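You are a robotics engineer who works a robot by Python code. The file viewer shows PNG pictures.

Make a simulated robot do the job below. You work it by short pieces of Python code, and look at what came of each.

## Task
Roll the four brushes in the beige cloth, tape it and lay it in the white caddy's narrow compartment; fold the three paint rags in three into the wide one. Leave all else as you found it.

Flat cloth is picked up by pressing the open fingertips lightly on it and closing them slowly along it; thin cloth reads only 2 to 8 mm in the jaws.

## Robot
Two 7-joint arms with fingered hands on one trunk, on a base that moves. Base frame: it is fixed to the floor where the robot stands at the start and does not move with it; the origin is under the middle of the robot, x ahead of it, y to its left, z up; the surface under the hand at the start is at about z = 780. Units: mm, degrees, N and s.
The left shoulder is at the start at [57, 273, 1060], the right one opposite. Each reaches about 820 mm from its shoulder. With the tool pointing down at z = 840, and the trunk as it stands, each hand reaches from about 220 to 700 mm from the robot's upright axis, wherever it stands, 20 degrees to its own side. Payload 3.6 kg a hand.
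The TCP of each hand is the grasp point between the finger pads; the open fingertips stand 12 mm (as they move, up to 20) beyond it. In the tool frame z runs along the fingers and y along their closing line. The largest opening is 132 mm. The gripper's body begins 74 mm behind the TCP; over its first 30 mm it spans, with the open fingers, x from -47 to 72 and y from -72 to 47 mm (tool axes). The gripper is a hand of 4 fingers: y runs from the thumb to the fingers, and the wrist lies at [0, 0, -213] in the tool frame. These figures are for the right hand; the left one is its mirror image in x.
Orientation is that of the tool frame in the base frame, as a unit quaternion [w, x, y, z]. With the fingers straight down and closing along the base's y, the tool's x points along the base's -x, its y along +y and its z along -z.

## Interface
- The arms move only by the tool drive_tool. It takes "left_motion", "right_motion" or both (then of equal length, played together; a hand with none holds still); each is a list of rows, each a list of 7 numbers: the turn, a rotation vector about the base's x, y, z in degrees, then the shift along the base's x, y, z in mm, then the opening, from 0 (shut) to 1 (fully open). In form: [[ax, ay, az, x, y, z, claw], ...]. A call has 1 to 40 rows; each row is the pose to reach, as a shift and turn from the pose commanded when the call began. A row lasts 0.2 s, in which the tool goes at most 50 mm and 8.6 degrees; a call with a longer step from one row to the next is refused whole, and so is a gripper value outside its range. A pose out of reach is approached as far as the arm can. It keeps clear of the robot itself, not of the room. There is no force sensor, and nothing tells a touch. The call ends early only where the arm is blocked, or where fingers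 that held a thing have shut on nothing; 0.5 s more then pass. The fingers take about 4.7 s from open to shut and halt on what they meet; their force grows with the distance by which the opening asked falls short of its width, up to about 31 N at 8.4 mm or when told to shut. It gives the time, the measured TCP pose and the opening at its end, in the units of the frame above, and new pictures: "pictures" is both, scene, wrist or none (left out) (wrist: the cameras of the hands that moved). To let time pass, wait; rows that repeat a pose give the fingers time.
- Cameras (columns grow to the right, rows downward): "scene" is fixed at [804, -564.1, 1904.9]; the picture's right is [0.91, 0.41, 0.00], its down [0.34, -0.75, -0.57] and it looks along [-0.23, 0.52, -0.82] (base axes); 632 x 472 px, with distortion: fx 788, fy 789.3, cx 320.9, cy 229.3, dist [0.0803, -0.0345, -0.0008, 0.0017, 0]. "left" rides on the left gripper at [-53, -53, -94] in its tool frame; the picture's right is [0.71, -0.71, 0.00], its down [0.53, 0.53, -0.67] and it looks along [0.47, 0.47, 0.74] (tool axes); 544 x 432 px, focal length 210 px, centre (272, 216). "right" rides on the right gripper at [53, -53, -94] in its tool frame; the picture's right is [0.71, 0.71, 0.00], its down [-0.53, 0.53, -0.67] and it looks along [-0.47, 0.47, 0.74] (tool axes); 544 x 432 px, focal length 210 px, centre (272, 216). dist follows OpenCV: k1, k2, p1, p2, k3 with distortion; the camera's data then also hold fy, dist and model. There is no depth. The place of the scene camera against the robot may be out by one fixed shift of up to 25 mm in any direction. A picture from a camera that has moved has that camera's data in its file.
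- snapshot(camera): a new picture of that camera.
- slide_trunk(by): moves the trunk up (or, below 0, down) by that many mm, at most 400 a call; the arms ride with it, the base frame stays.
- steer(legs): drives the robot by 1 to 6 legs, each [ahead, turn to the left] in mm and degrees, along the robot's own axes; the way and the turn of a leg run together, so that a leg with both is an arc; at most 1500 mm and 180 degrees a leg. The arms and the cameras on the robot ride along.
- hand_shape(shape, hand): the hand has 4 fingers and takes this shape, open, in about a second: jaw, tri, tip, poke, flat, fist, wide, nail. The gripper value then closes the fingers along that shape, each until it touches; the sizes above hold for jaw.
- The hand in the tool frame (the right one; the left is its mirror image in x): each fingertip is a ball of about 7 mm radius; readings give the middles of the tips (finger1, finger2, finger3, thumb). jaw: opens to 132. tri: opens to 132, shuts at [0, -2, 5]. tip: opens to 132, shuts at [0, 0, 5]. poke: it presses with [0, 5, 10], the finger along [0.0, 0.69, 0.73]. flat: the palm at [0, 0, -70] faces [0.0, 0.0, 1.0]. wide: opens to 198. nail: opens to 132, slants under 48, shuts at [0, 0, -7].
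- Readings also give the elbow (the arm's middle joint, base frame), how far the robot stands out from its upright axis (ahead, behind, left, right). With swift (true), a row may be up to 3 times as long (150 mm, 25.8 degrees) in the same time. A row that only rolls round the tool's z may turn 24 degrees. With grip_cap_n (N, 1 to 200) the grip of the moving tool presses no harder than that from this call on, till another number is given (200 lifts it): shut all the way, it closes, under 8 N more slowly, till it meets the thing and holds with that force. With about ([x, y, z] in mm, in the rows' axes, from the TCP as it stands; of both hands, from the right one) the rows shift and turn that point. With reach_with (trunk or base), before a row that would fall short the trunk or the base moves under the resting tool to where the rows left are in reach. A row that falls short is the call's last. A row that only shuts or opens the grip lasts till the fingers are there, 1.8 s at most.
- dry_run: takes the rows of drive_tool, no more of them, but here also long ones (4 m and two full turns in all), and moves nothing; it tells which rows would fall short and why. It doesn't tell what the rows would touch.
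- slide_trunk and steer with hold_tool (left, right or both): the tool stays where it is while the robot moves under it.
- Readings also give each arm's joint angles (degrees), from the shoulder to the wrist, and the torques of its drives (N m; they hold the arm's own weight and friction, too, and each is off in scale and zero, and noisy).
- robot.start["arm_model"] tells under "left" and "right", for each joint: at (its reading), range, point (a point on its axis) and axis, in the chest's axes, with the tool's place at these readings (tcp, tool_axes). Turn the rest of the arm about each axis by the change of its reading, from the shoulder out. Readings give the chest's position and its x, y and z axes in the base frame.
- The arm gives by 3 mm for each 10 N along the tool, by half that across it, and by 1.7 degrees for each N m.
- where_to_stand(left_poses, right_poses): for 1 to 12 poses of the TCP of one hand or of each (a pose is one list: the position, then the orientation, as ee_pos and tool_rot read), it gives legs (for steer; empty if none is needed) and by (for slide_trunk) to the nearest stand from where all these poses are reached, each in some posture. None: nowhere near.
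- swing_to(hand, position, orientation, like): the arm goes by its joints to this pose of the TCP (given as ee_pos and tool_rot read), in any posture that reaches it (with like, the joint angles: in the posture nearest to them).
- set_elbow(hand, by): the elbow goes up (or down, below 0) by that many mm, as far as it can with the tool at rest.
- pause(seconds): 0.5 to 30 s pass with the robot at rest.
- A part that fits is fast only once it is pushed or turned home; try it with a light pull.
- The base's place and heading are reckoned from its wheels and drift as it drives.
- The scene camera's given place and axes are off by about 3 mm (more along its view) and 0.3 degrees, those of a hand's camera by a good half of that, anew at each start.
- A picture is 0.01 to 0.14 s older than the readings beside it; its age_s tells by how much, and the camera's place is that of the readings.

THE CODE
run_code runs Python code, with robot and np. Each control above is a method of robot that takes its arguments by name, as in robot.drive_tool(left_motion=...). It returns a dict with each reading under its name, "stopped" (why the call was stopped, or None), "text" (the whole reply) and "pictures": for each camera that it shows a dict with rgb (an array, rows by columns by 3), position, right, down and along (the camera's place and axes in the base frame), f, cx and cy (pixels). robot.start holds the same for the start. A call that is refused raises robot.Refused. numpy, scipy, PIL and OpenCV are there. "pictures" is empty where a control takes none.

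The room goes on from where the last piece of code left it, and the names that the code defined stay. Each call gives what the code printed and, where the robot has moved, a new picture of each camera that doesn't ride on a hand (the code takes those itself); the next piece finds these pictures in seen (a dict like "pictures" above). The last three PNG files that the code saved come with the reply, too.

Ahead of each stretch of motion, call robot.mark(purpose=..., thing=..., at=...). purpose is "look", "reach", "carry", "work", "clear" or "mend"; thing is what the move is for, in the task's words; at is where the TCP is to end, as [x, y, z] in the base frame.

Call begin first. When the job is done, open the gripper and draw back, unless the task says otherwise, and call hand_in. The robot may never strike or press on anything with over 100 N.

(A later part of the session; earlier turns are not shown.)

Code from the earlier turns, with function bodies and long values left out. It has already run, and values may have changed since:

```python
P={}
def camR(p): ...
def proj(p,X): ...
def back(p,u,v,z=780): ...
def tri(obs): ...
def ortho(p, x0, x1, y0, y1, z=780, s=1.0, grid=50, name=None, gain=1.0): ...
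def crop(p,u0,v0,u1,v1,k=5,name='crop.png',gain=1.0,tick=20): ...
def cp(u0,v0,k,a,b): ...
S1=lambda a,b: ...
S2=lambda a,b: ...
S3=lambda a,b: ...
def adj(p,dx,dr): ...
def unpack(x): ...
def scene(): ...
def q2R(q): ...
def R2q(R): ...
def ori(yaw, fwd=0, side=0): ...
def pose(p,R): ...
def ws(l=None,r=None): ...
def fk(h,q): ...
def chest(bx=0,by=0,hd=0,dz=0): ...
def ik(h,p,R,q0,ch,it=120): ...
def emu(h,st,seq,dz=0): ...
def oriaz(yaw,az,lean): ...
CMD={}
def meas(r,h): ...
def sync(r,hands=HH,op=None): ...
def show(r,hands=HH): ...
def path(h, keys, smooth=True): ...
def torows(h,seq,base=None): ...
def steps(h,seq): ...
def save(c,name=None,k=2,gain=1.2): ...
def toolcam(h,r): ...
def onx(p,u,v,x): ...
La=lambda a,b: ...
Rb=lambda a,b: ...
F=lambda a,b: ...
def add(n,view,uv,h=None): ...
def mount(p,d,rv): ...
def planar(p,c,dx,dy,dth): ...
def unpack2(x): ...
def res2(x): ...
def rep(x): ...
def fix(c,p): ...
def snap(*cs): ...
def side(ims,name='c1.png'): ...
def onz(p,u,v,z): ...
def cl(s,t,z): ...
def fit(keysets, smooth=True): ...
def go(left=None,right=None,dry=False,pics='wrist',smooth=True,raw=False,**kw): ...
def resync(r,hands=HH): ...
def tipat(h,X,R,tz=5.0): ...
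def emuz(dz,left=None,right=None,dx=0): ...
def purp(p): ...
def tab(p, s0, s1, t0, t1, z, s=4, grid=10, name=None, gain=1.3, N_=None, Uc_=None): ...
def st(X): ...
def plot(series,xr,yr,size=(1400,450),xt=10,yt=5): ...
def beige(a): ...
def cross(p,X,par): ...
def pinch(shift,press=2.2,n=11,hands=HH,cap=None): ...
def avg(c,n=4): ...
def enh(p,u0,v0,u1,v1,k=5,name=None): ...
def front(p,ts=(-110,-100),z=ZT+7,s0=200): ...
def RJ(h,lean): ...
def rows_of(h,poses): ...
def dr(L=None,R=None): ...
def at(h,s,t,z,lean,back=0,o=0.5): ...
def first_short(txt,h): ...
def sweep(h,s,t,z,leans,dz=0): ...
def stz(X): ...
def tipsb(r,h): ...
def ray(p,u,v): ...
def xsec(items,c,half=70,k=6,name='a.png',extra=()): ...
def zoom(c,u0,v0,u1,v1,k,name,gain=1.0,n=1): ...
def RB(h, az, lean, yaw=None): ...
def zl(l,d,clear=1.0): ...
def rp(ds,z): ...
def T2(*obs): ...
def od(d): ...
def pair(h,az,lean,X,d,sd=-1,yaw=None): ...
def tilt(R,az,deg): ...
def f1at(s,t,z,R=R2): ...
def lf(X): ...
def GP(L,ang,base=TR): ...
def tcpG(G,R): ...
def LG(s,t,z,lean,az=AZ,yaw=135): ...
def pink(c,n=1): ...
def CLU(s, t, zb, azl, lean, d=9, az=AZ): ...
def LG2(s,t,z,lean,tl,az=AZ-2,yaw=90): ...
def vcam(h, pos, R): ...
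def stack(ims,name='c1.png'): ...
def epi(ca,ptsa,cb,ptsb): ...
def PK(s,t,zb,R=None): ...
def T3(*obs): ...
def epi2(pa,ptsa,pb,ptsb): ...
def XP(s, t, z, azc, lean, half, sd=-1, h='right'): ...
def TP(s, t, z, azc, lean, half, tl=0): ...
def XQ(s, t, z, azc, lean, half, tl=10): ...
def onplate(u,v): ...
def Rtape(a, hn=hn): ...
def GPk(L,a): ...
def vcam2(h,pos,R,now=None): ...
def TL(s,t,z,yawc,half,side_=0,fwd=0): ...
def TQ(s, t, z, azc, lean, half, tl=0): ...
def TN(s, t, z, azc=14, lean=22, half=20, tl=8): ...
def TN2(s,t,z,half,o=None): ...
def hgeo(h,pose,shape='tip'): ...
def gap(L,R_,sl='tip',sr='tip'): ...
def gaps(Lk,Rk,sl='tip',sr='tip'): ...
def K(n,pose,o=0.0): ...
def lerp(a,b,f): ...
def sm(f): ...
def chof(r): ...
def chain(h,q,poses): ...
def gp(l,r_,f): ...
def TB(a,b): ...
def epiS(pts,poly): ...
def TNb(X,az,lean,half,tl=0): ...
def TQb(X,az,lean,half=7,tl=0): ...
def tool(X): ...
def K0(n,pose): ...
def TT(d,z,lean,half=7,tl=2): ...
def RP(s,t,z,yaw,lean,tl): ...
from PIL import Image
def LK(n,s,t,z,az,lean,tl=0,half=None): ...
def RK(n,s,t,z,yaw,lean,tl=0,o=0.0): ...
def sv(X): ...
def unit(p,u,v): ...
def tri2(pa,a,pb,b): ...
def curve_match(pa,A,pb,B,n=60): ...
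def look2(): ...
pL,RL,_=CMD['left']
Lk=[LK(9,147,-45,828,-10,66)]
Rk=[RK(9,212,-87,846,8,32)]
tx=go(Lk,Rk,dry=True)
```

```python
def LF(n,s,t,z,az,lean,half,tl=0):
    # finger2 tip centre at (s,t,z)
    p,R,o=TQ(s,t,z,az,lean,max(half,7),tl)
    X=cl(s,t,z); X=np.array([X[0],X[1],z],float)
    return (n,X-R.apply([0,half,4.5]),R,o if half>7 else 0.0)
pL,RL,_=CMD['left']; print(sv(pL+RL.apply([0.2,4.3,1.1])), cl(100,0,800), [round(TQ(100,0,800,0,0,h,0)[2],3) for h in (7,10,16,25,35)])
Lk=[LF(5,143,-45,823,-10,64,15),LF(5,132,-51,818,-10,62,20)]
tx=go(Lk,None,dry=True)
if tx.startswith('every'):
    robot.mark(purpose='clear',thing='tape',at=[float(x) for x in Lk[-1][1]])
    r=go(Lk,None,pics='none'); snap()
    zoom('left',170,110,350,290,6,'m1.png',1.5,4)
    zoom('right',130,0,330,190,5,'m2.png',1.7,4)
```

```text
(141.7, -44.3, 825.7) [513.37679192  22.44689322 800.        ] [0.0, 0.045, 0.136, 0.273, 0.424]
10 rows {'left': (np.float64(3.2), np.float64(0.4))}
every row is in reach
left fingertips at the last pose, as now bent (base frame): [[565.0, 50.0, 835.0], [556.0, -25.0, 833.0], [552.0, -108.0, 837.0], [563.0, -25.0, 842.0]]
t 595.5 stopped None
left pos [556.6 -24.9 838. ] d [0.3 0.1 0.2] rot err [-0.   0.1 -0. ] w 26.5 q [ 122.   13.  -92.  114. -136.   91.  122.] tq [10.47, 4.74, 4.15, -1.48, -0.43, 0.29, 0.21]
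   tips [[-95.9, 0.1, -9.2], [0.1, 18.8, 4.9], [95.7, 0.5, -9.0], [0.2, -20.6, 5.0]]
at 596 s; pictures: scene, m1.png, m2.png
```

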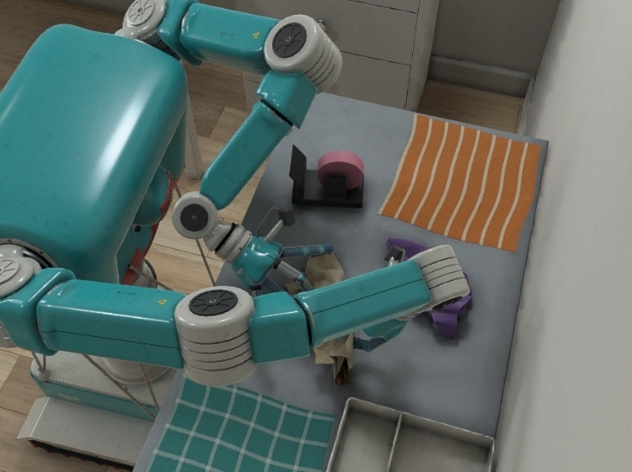

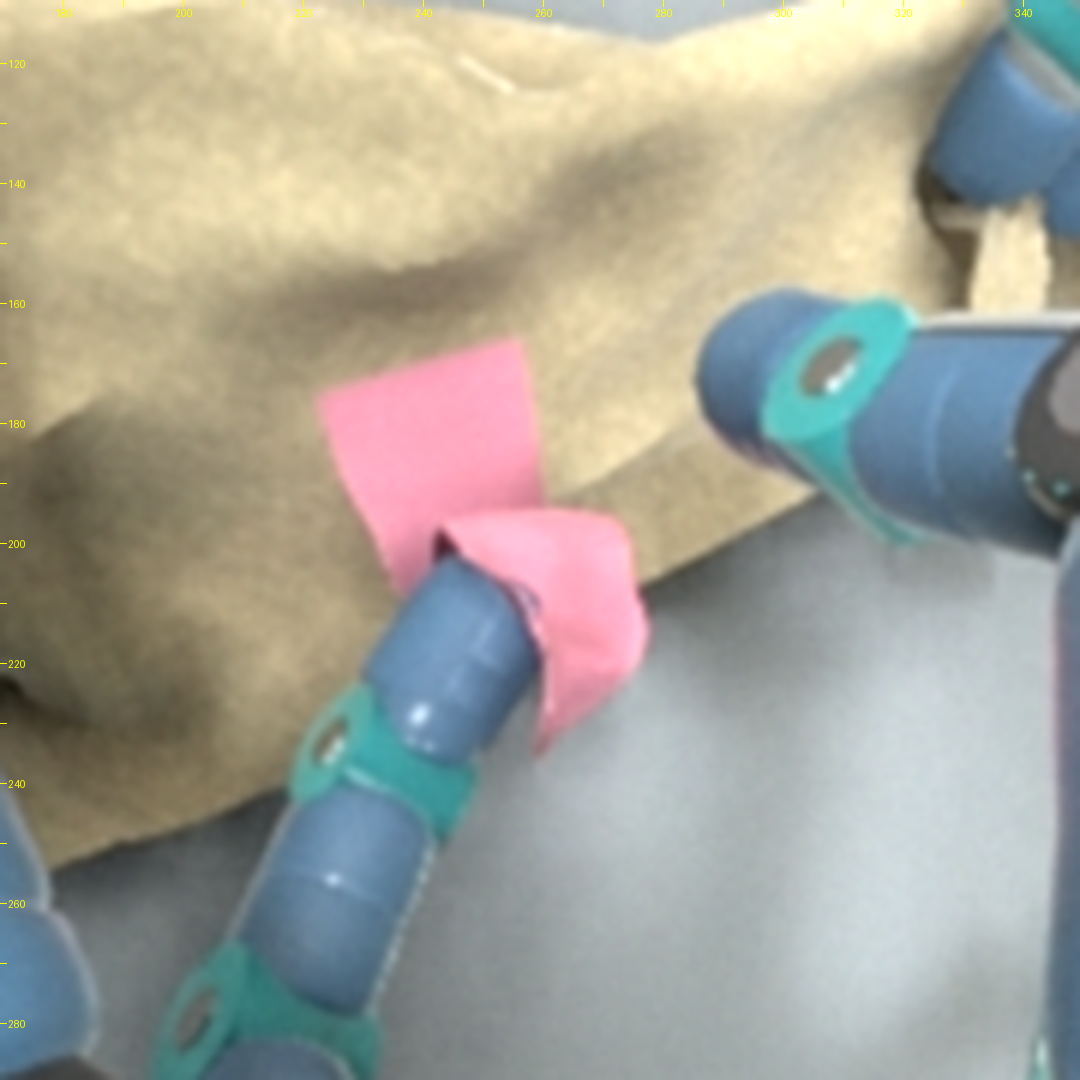

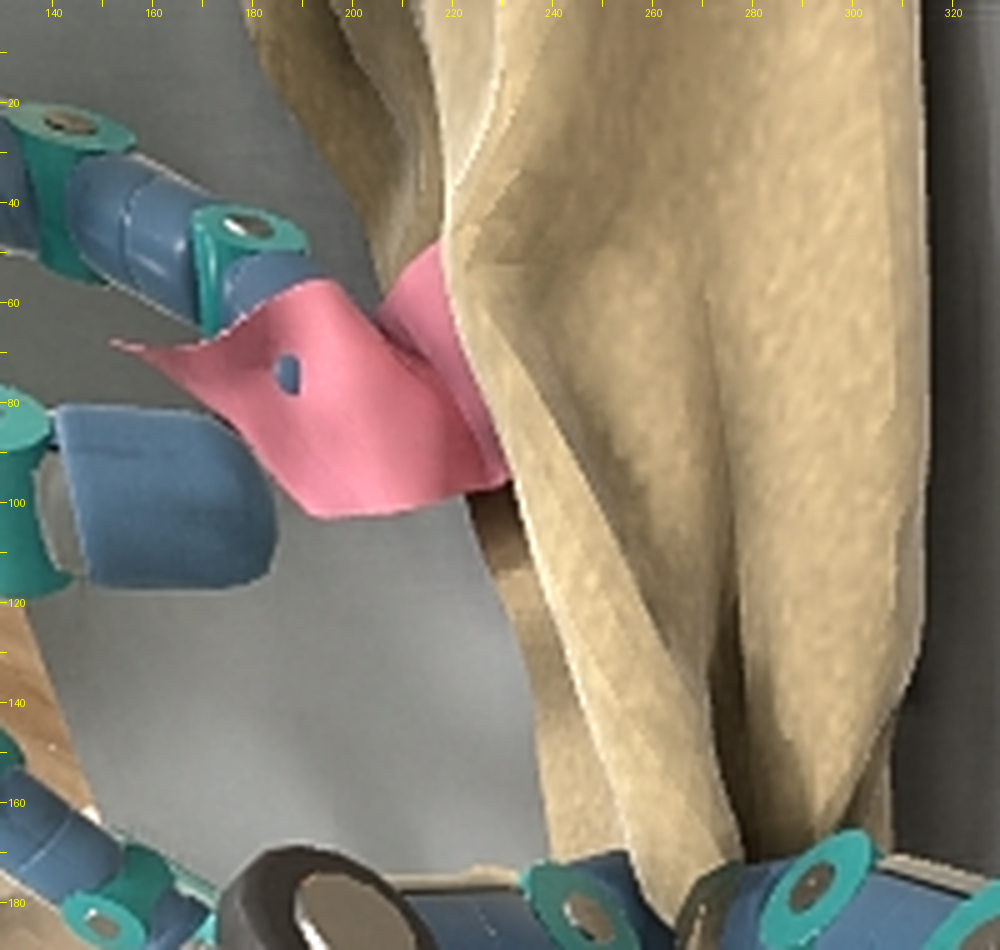

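```python
PLa,PRa=P['left'],P['right']
Lk=[LF(7,116,-47,815,-12,60,22)]
tx=go(Lk,None,dry=True)
def look3():
    snap()
    zoom('left',170,110,350,290,6,'m1.png',1.5,4)
    zoom('right',130,0,330,190,5,'m2.png',1.7,4)
if tx.startswith('every'):
    robot.mark(purpose='clear',thing='tape',at=[float(x) for x in Lk[-1][1]])
    r=go(Lk,None,pics='none'); look3()
```

```text
7 rows {'left': (np.float64(2.1), np.float64(0.4))}
every row is in reach
left fingertips at the last pose, as now bent (base frame): [[544.0, 73.0, 840.0], [537.0, -23.0, 817.0], [524.0, -118.0, 841.0], [556.0, -25.0, 851.0]]
t 597.3 stopped None
left pos [542.2 -22.9 836.2] d [ 0.6  0.3 -0.1] rot err [0.  0.1 0.2] w 30.8 q [ 121.   14.  -91.  117. -136.   91.  122.] tq [10.55, 5.29, 4.26, -1.43, -0.39, 0.4, 0.12]
   tips [[-95.9, 0.1, -9.2], [0.2, 21.2, 5.7], [95.7, 0.5, -9.0], [0.0, -22.0, 5.8]]
at 597 s; pictures: scene, m1.png, m2.png
```

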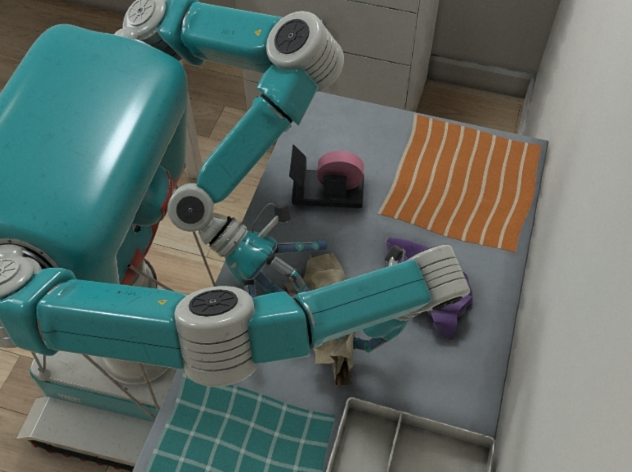

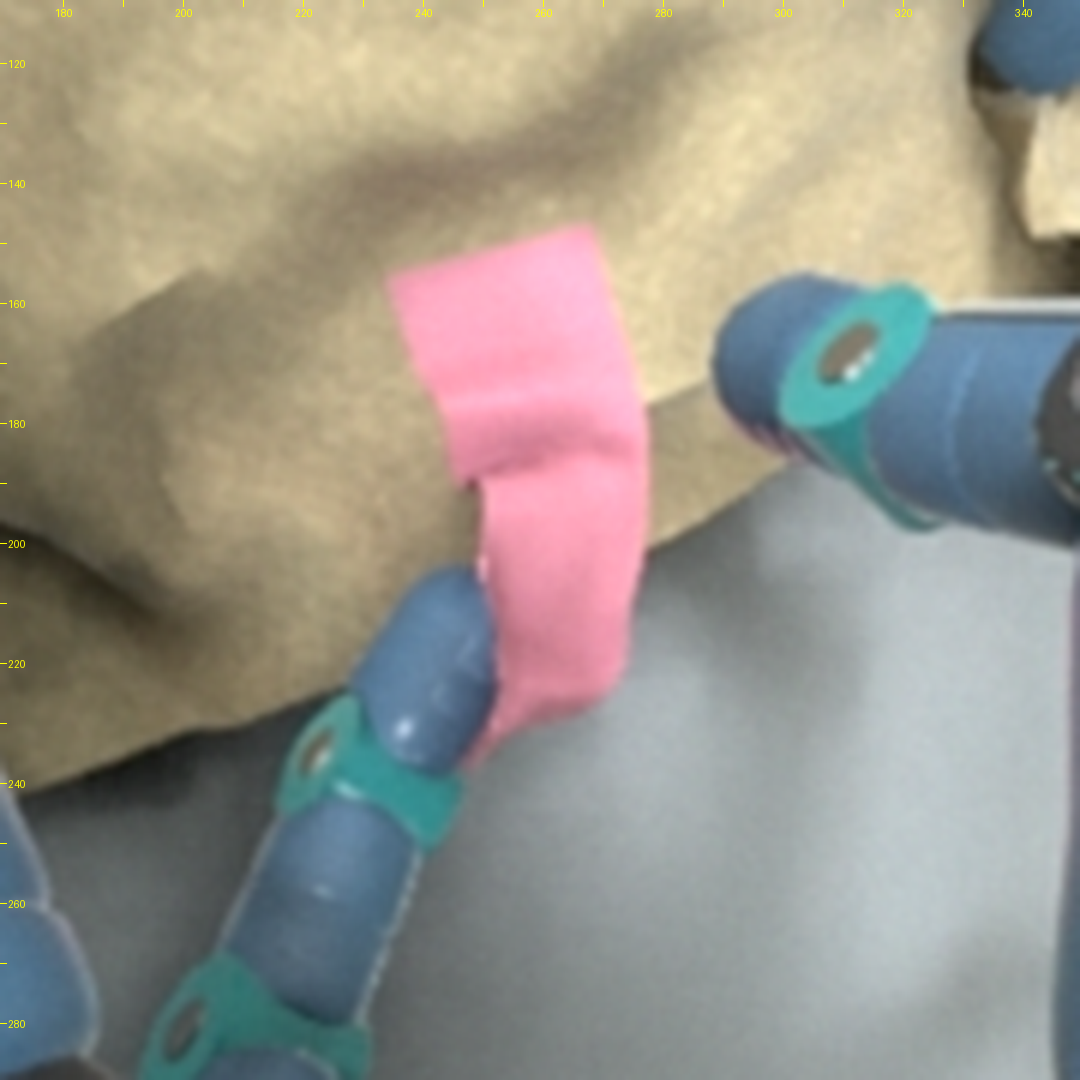

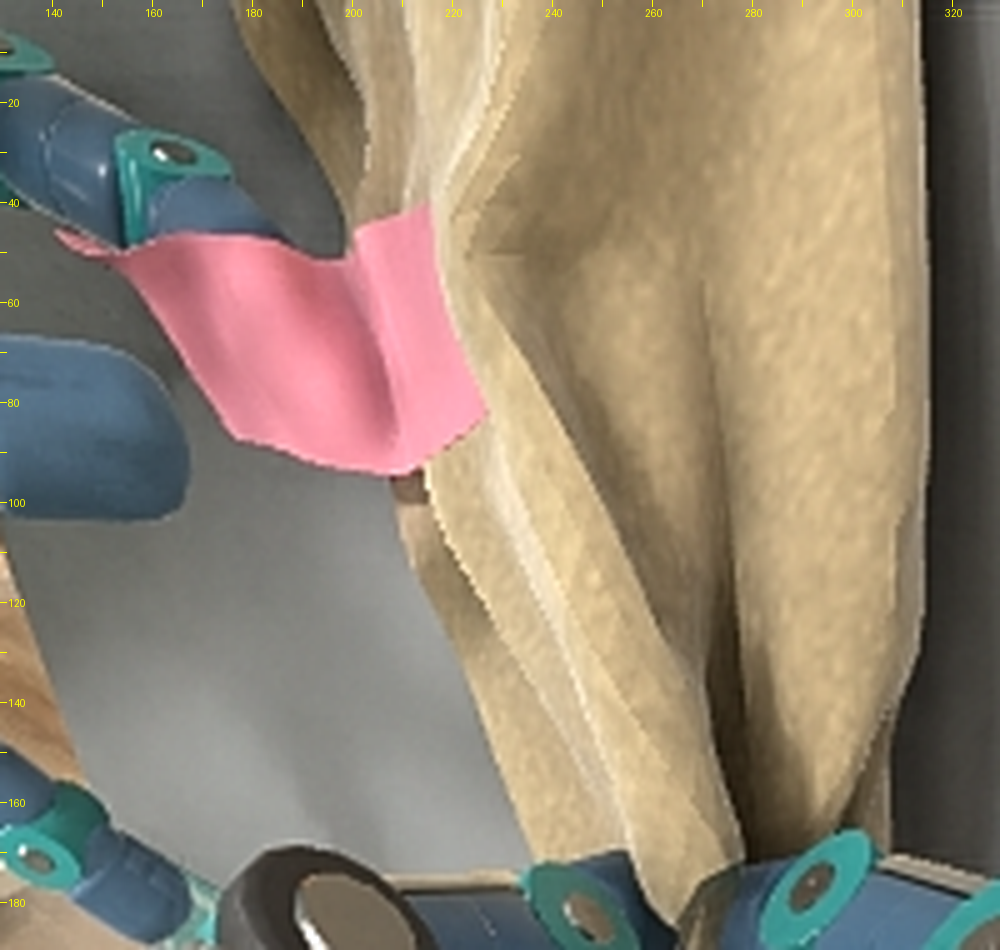

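```python
Lk=[LF(7,100,-34,818,-13,58,24)]
tx=go(Lk,None,dry=True)
if tx.startswith('every'):
    robot.mark(purpose='clear',thing='tape',at=[float(x) for x in Lk[-1][1]])
    r=go(Lk,None,pics='none'); look3()
```

```text
7 rows {'left': (np.float64(2.8), np.float64(0.3))}
every row is in reach
left fingertips at the last pose, as now bent (base frame): [[530.0, 84.0, 845.0], [519.0, -12.0, 820.0], [507.0, -107.0, 846.0], [542.0, -14.0, 856.0]]
t 599.1 stopped None
left pos [526.6 -12.3 840.4] d [ 0.6  0.1 -0.3] rot err [-0.1 -0.  -0. ] w 33.1 q [ 122.   16.  -90.  121. -133.   91.  122.] tq [11.14, 4.91, 4.85, -0.64, -0.22, 0.41, 0.24]
   tips [[-95.9, 0.1, -9.2], [0.2, 24.1, 6.2], [95.7, 0.5, -9.0], [0.0, -24.2, 4.7]]
at 599 s; pictures: scene, m1.png, m2.png
```

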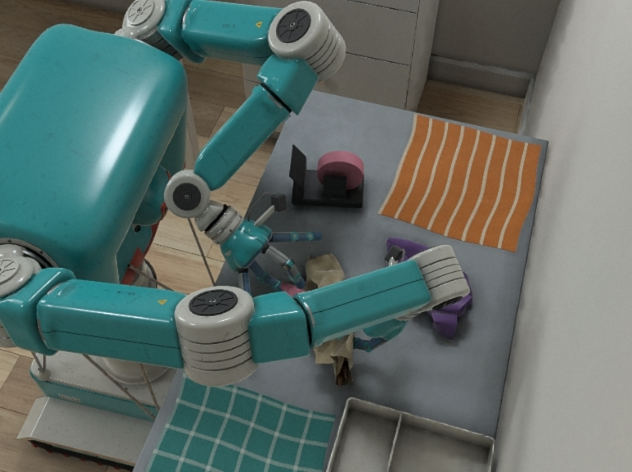

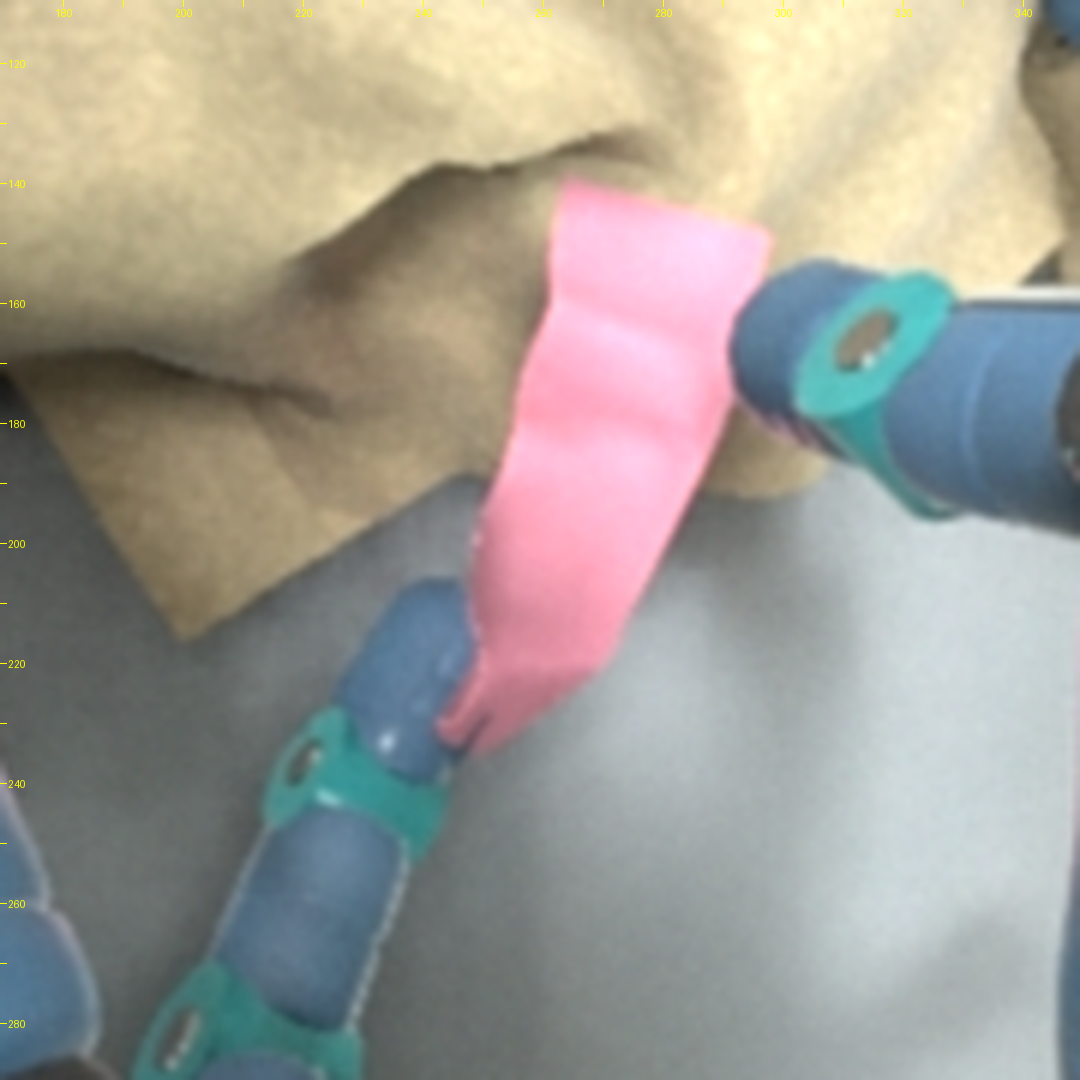

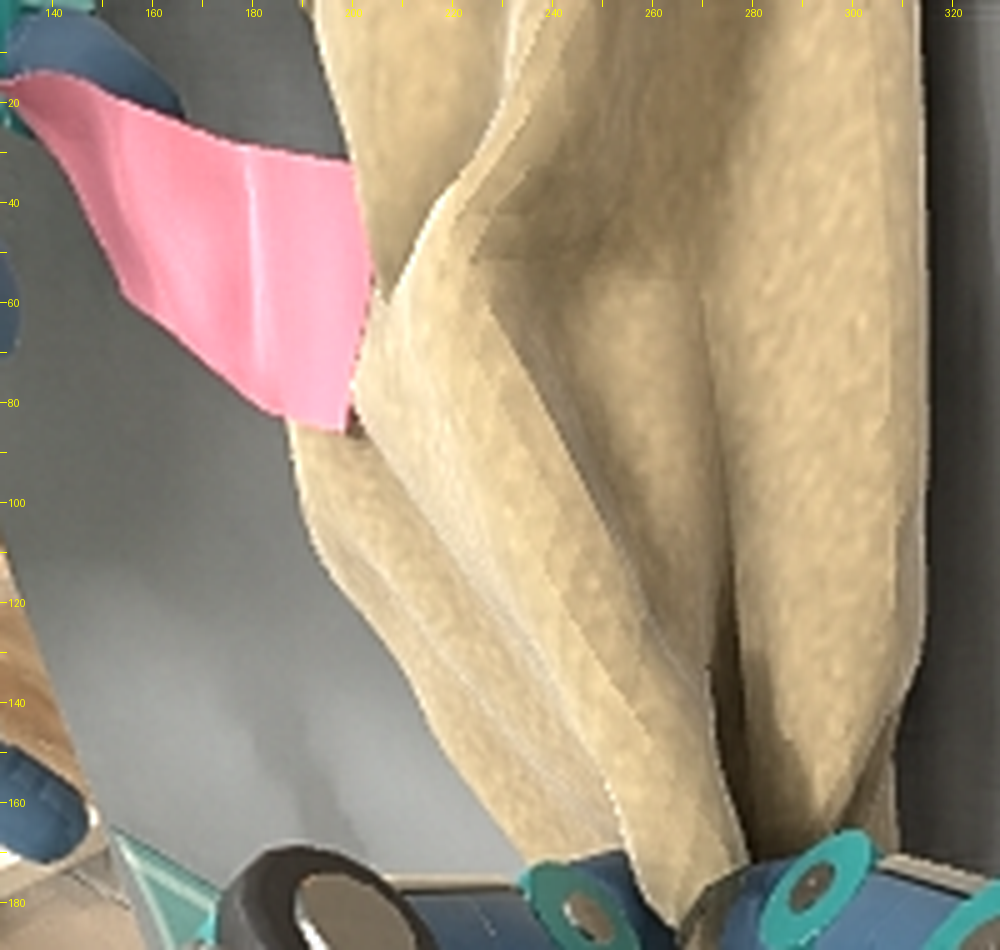

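```python
for nm,a,b in (('endR',(298,148),(198,86)),('c1R',(292,166),(182,81)),('nearR',(271,220),(154,59)),('c2L',(255,178),(178,28)),('tipL',(243,230),(129,16))):
    X,e,k=tri2(P['left'],a,P['right'],b); print(nm,sv(X),round(e,1))
curve_match(P['right'],[(188,90),(192,108),(210,133),(220,153),(233,173)],P['left'],[(246,188),(262,188),(287,192),(300,192),(308,187),(340,157),(348,149)])
zoom('left',60,60,400,300,3,'m1.png',1.4,4)
zoom('right',160,0,260,120,9,'m2.png',1.7,6)
zoom('scene',270,240,360,320,10,'m3.png',1.5,6)
```

```text
endR (154.3, -46.8, 837.2) 2.0
c1R (141.0, -47.1, 835.6) 0.4
nearR (104.3, -46.0, 825.2) 2.5
c2L (127.5, -28.4, 822.2) 3.3
tipL (92.0, -27.7, 826.1) 2.3
(188, 90) (129.0, -56.8, 822.3) 0.1 [286. 192.]
(192, 108) (132.5, -66.4, 824.4) 0.2 [298. 192.]
(210, 133) (145.8, -79.4, 823.5) 0.4 [312. 183.]
(220, 153) (158.8, -87.0, 828.4) 0.4 [325. 171.]
(233, 173) (173.1, -95.1, 832.4) 0.4 [338. 159.]
at 599 s; pictures: m1.png, m2.png, m3.png
```

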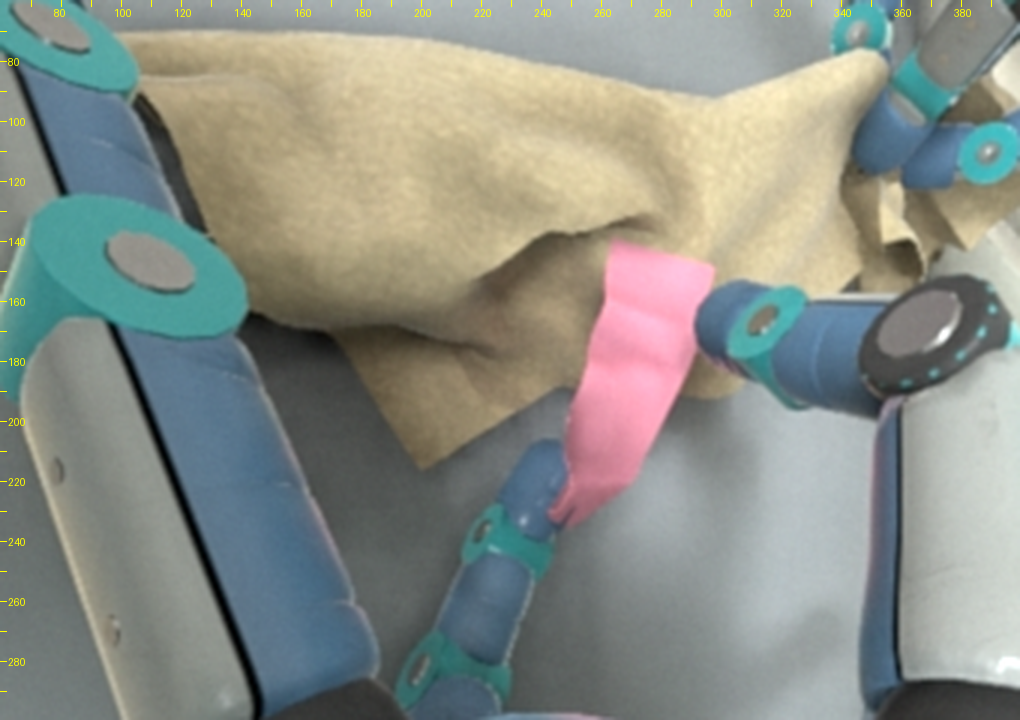

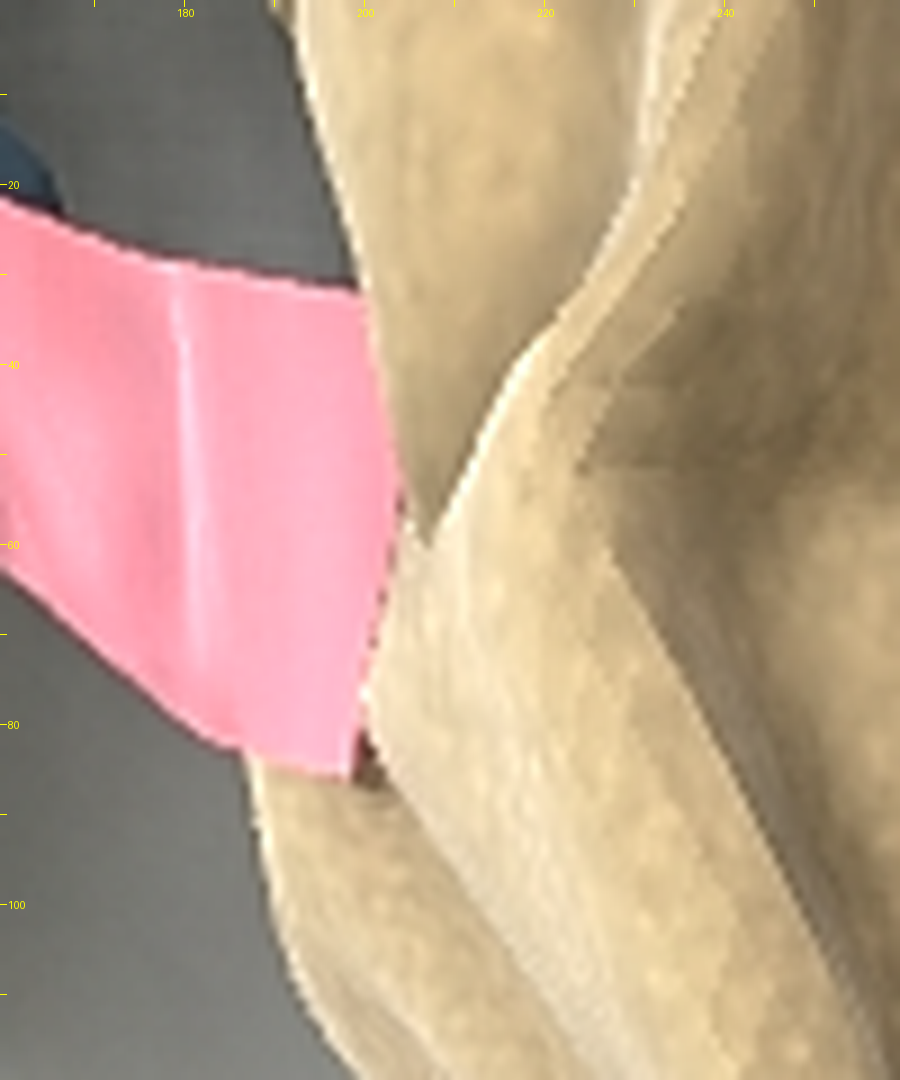

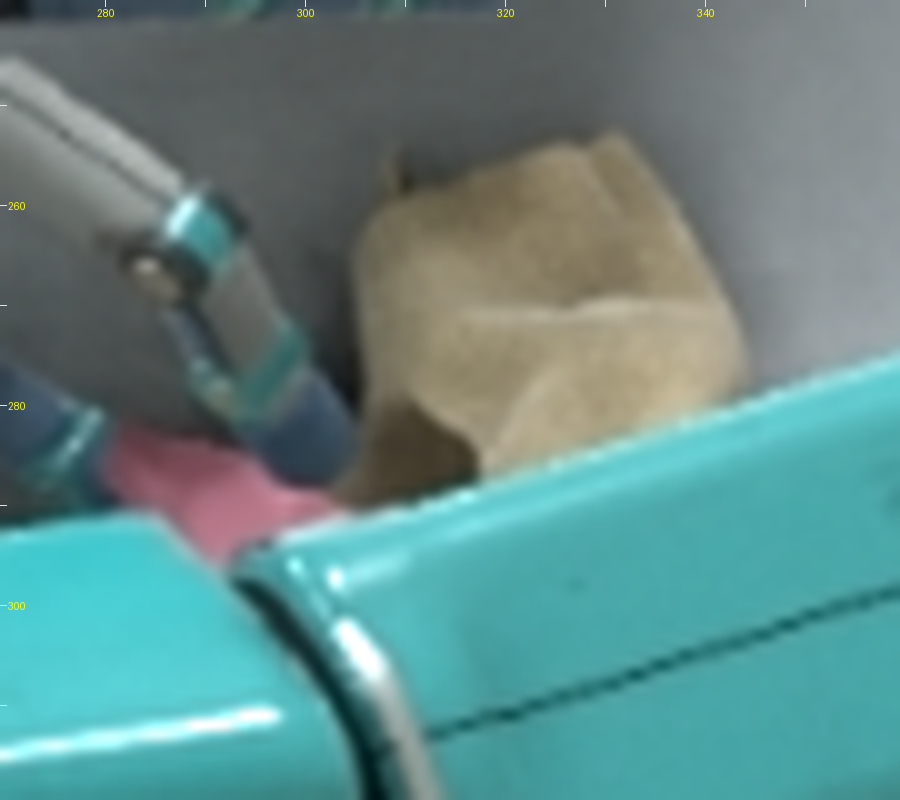

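```python
Lk=[LF(9,102,-32,813,-13,52,24)]
Rk=[RK(9,212,-87,874,8,32)]
tx=go(Lk,Rk,dry=True)
if tx.startswith('every'):
    robot.mark(purpose='work',thing='tape round the beige cloth roll',at=[float(x) for x in Rk[-1][1]])
    r=go(Lk,Rk,pics='none'); snap()
    zoom('left',60,20,420,300,3,'m1.png',1.4,4)
    zoom('right',130,0,340,190,5,'m2.png',1.7,4)
```

```text
9 rows {'left': (np.float64(0.8), np.float64(0.7)), 'right': (np.float64(3.1), np.float64(0.0))}
every row is in reach
left fingertips at the last pose, as now bent (base frame): [[535.0, 86.0, 840.0], [520.0, -9.0, 812.0], [511.0, -105.0, 840.0], [549.0, -13.0, 850.0]]
right fingertips at the last pose, as now bent (base frame): [[636.0, -45.0, 868.0], [640.0, -57.0, 866.0], [630.0, -58.0, 874.0], [624.0, -47.0, 874.0]]
t 601.8 stopped None
left pos [530.  -10.4 834.7] d [-0.1  0.   0. ] rot err [-0.2  0.2  0.1] w 33.9 q [ 121.   18.  -88.  119. -128.   87.  118.] tq [10.97, 4.83, 4.4, -1.36, -0.32, 0.24, 0.16]
   tips [[-95.9, 0.1, -9.2], [0.4, 23.4, 4.0], [95.7, 0.5, -9.0], [0.0, -24.2, 4.7]]
right pos [634.8 -51.7 873.3] d [ 0.4 -0.2 -0.7] rot err [-0.3  0.  -0.1] w 7.0 q [ 117.   33. -103.   52.  140. -111.   80.] tq [20.18, 6.86, 2.21, -1.55, 0.19, -0.22, 0.03]
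   tips [[7.8, 0.3, 3.8], [-0.2, 9.8, 5.0], [-7.0, 0.1, 4.4], [0.1, -9.7, 5.1]]
at 602 s; pictures: scene, m1.png, m2.png
```

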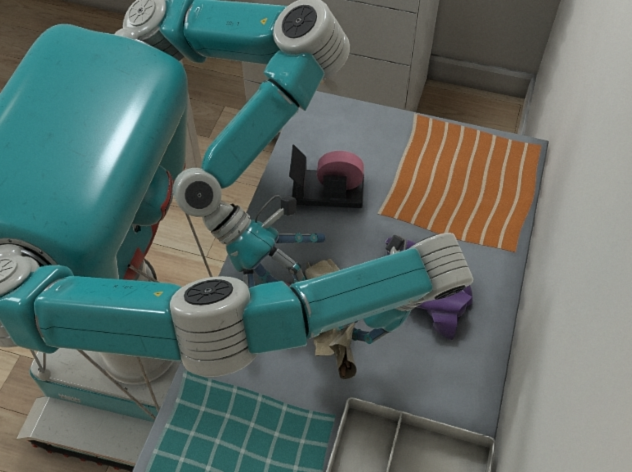

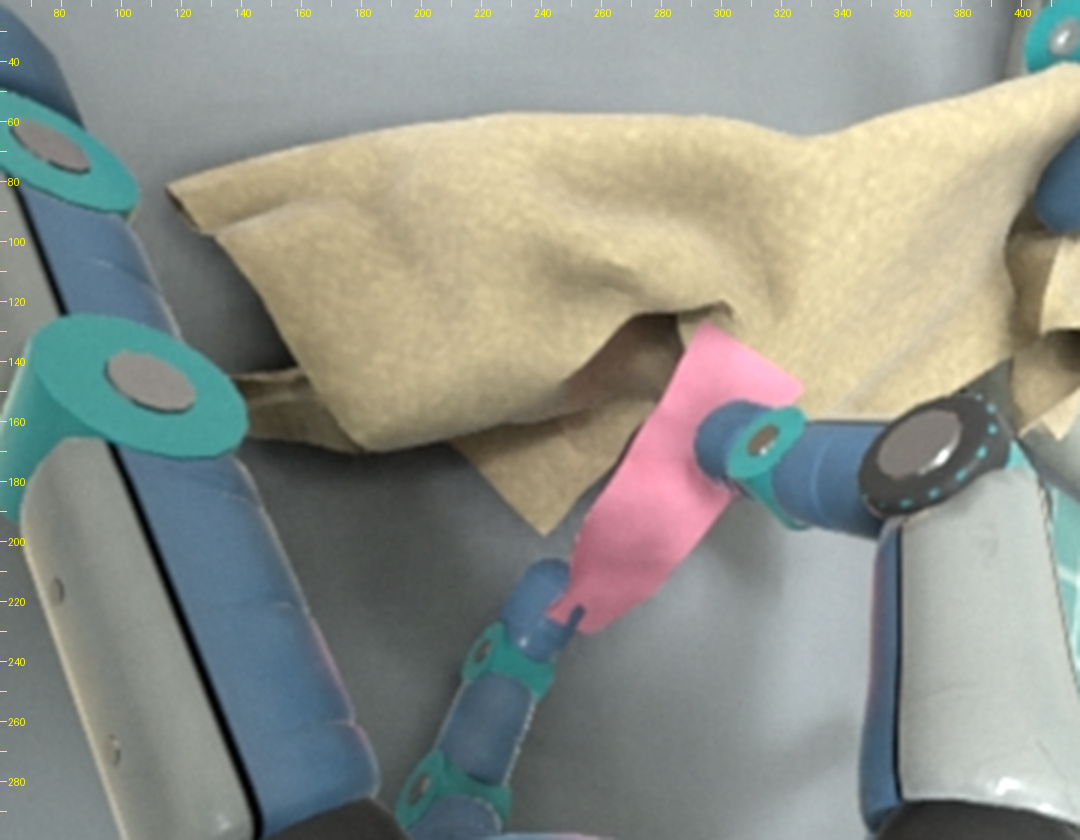

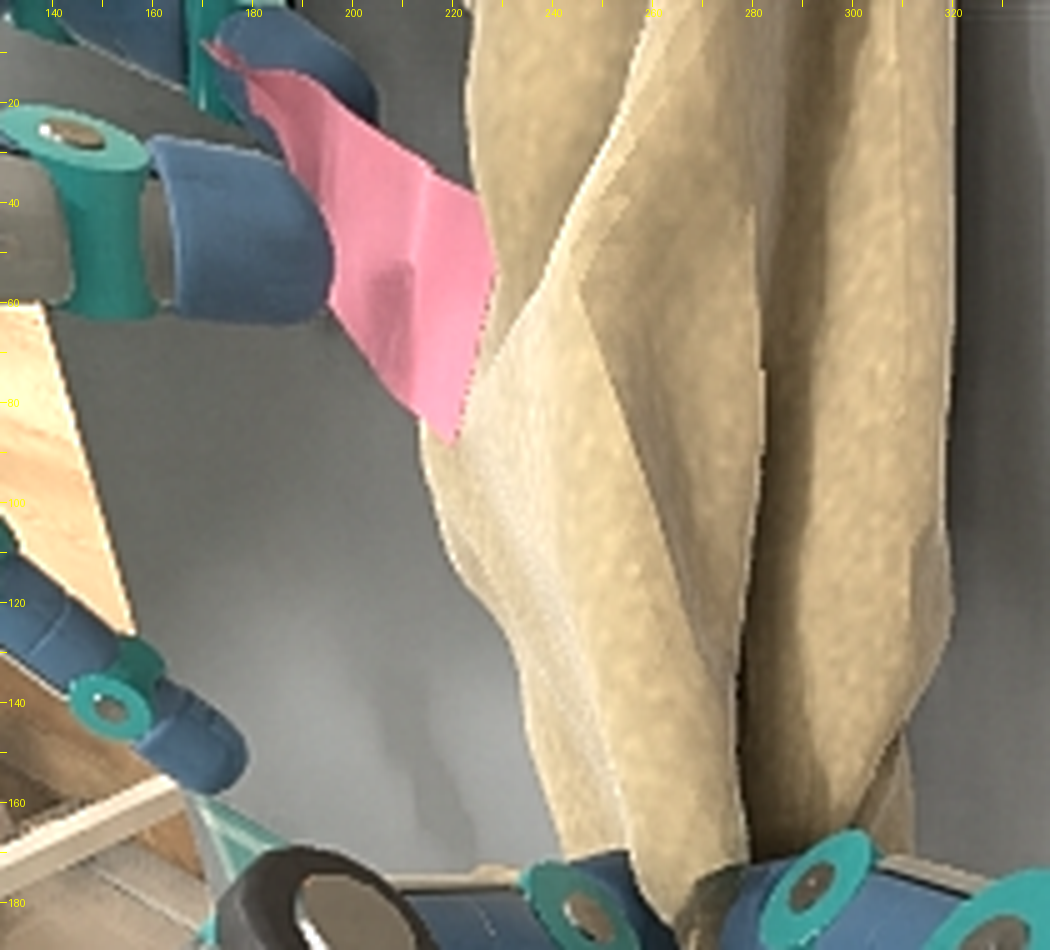

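```python
Lk=[LF(6,93,-58,816,-10,44,24),LF(4,88,-62,812,-10,40,24)]
Rk=[RK(6,214,-87,874,8,32),RK(4,217,-87,874,8,32)]
tx=go(Lk,Rk,dry=True)
def look4():
    snap()
    zoom('left',60,20,420,300,3,'m1.png',1.4,4)
    zoom('right',110,0,340,190,5,'m2.png',1.7,4)
if tx.startswith('every'):
    robot.mark(purpose='clear',thing='tape',at=[float(x) for x in Lk[-1][1]])
    r=go(Lk,Rk,pics='none'); look4()
```

```text
10 rows {'left': (np.float64(6.2), np.float64(1.4)), 'right': (np.float64(0.9), np.float64(0.0))}
every row is in reach
left fingertips at the last pose, as now bent (base frame): [[524.0, 55.0, 837.0], [509.0, -41.0, 811.0], [512.0, -137.0, 838.0], [546.0, -43.0, 842.0]]
right fingertips at the last pose, as now bent (base frame): [[641.0, -45.0, 868.0], [645.0, -57.0, 866.0], [635.0, -57.0, 874.0], [629.0, -46.0, 874.0]]
t 604.2 stopped None
left pos [524.  -41.7 830.9] d [ 0.2 -0.2  0. ] rot err [-0.1  0.  -0.2] w 34.3 q [ 120.   14.  -82.  107. -114.   85.  109.] tq [11.51, 4.93, 5.33, -1.69, -0.34, 0.22, 0.2]
   tips [[-95.9, 0.1, -9.2], [0.4, 23.4, 4.0], [95.7, 0.5, -9.0], [0.0, -24.2, 4.7]]
right pos [640.  -50.7 873.3] d [ 0.7  0.3 -0.7] rot err [-0.3  0.  -0.1] w 7.0 q [ 116.   32. -103.   49.  139. -112.   79.] tq [19.16, 5.62, 2.37, -2.02, 0.14, -0.34, -0.03]
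   tips [[7.8, 0.3, 3.8], [-0.2, 9.8, 5.0], [-7.0, 0.1, 4.4], [0.1, -9.7, 5.1]]
at 605 s; pictures: scene, m1.png, m2.png
```

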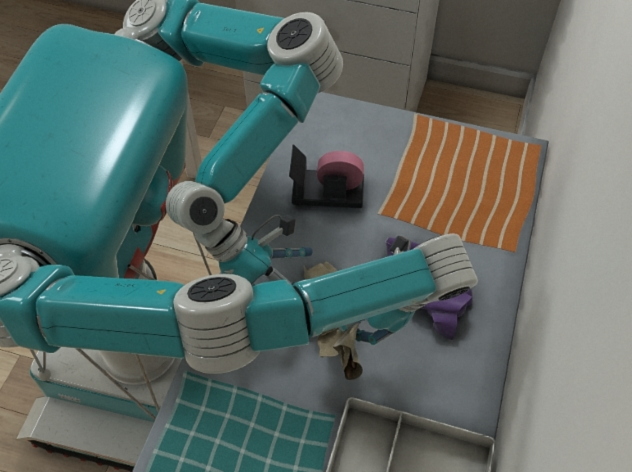

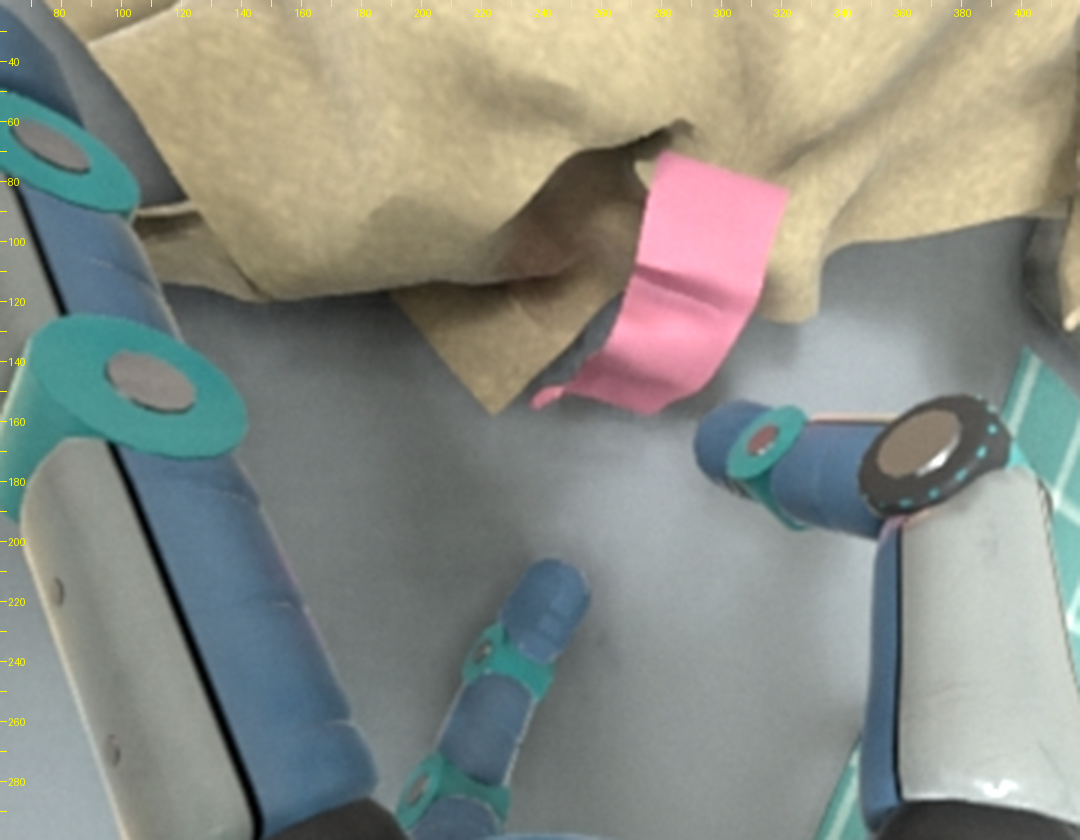

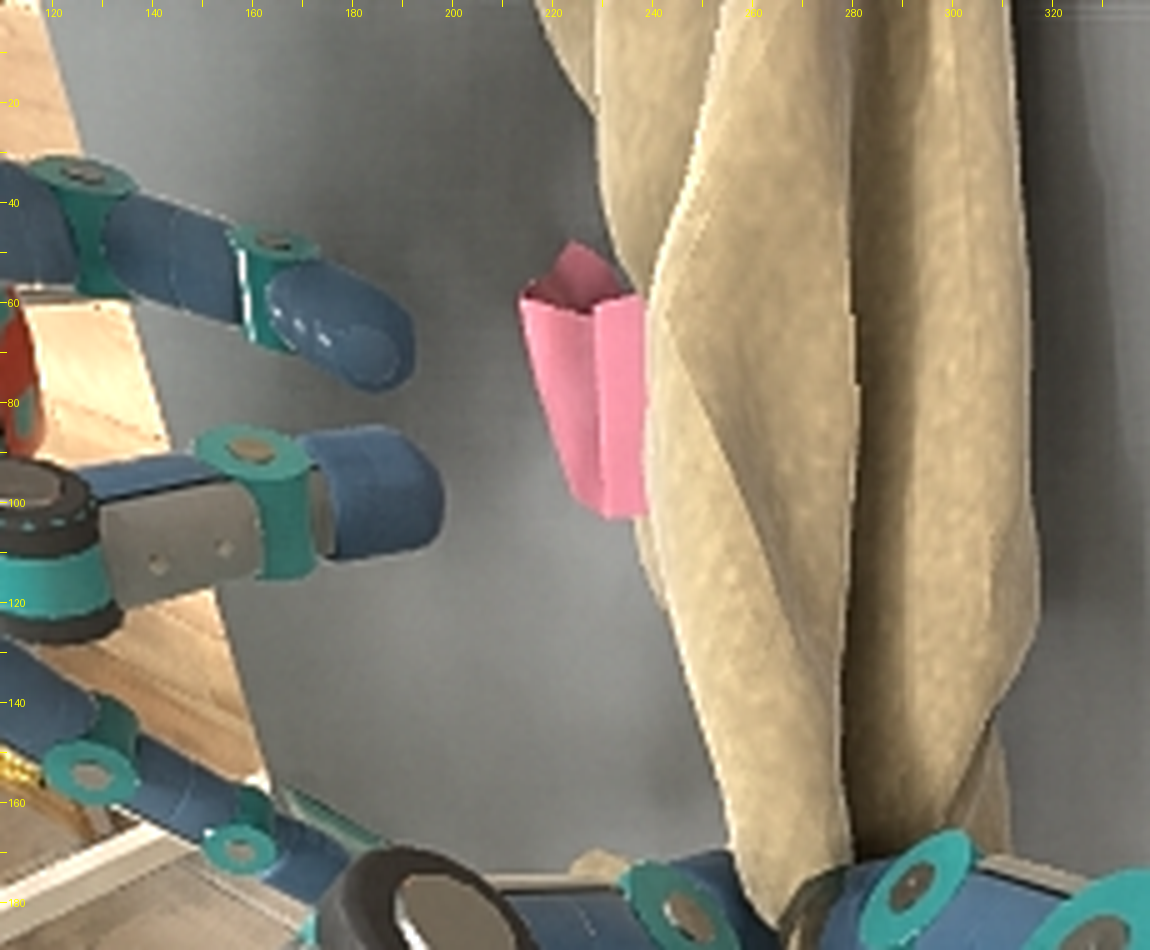

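```python
for nm,a,b in (('c1L',(271,109),(229,60)),('c1R',(311,125),(230,103)),('c3L',(248,149),(213,58)),('c2R',(295,148),(224,99)),('tip',(237,155),(224,47))):
    X,e,k=tri2(P['left'],a,P['right'],b); print(nm,sv(X),round(e,1))
Image.fromarray(np.clip(P['left']['rgb']*1.25,0,255).astype(np.uint8)).resize((1088,864),Image.LANCZOS).save('c_left.png')
zoom('left',200,40,360,180,7,'m1.png',1.5,6)
zoom('scene',280,245,385,395,7,'m3.png',1.5,6)
print(sv(P['left']['position']),sv(P['right']['position']))
for uv in ((224,157),(145,119),(190,117),(279,70),(322,83),(330,126),(335,102),(410,91)): print(uv,[sv(back(P['left'],*uv,z))[:2] for z in (786,800,815,830,845)])
```

```text
c1L (149.3, -41.1, 826.5) 2.2
c1R (153.6, -64.5, 832.0) 2.5
c3L (126.8, -43.5, 816.7) 1.5
c2R (140.8, -66.5, 823.3) 1.1
tip (123.7, -40.7, 801.8) 2.7
(93.5, -8.3, 936.6) (257.2, -7.6, 952.1)
(224, 157) [(121.4, -38.4), (118.8, -35.6), (116.1, -32.6), (113.3, -29.6), (110.5, -26.6)]
(145, 119) [(118.2, 11.1), (115.9, 9.3), (113.4, 7.4), (111.0, 5.5), (108.5, 3.5)]
(190, 117) [(133.1, -9.2), (129.4, -9.1), (125.4, -9.1), (121.5, -9.0), (117.6, -8.9)]
(279, 70) [(197.1, -48.1), (187.5, -44.4), (177.2, -40.4), (166.9, -36.5), (156.5, -32.5)]
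(322, 83) [(214.1, -84.5), (202.9, -77.5), (190.9, -69.9), (178.9, -62.3), (166.9, -54.7)]
(330, 126) [(190.7, -108.8), (181.7, -99.5), (172.0, -89.5), (162.3, -79.5), (152.6, -69.5)]
(335, 102) [(210.2, -103.5), (199.4, -94.6), (187.7, -85.2), (176.1, -75.7), (164.5, -66.2)]
(410, 91) [(279.5, -183.3), (262.3, -167.0), (243.7, -149.6), (225.2, -132.2), (206.7, -114.7)]
at 605 s; pictures: c_left.png, m1.png, m3.png
```

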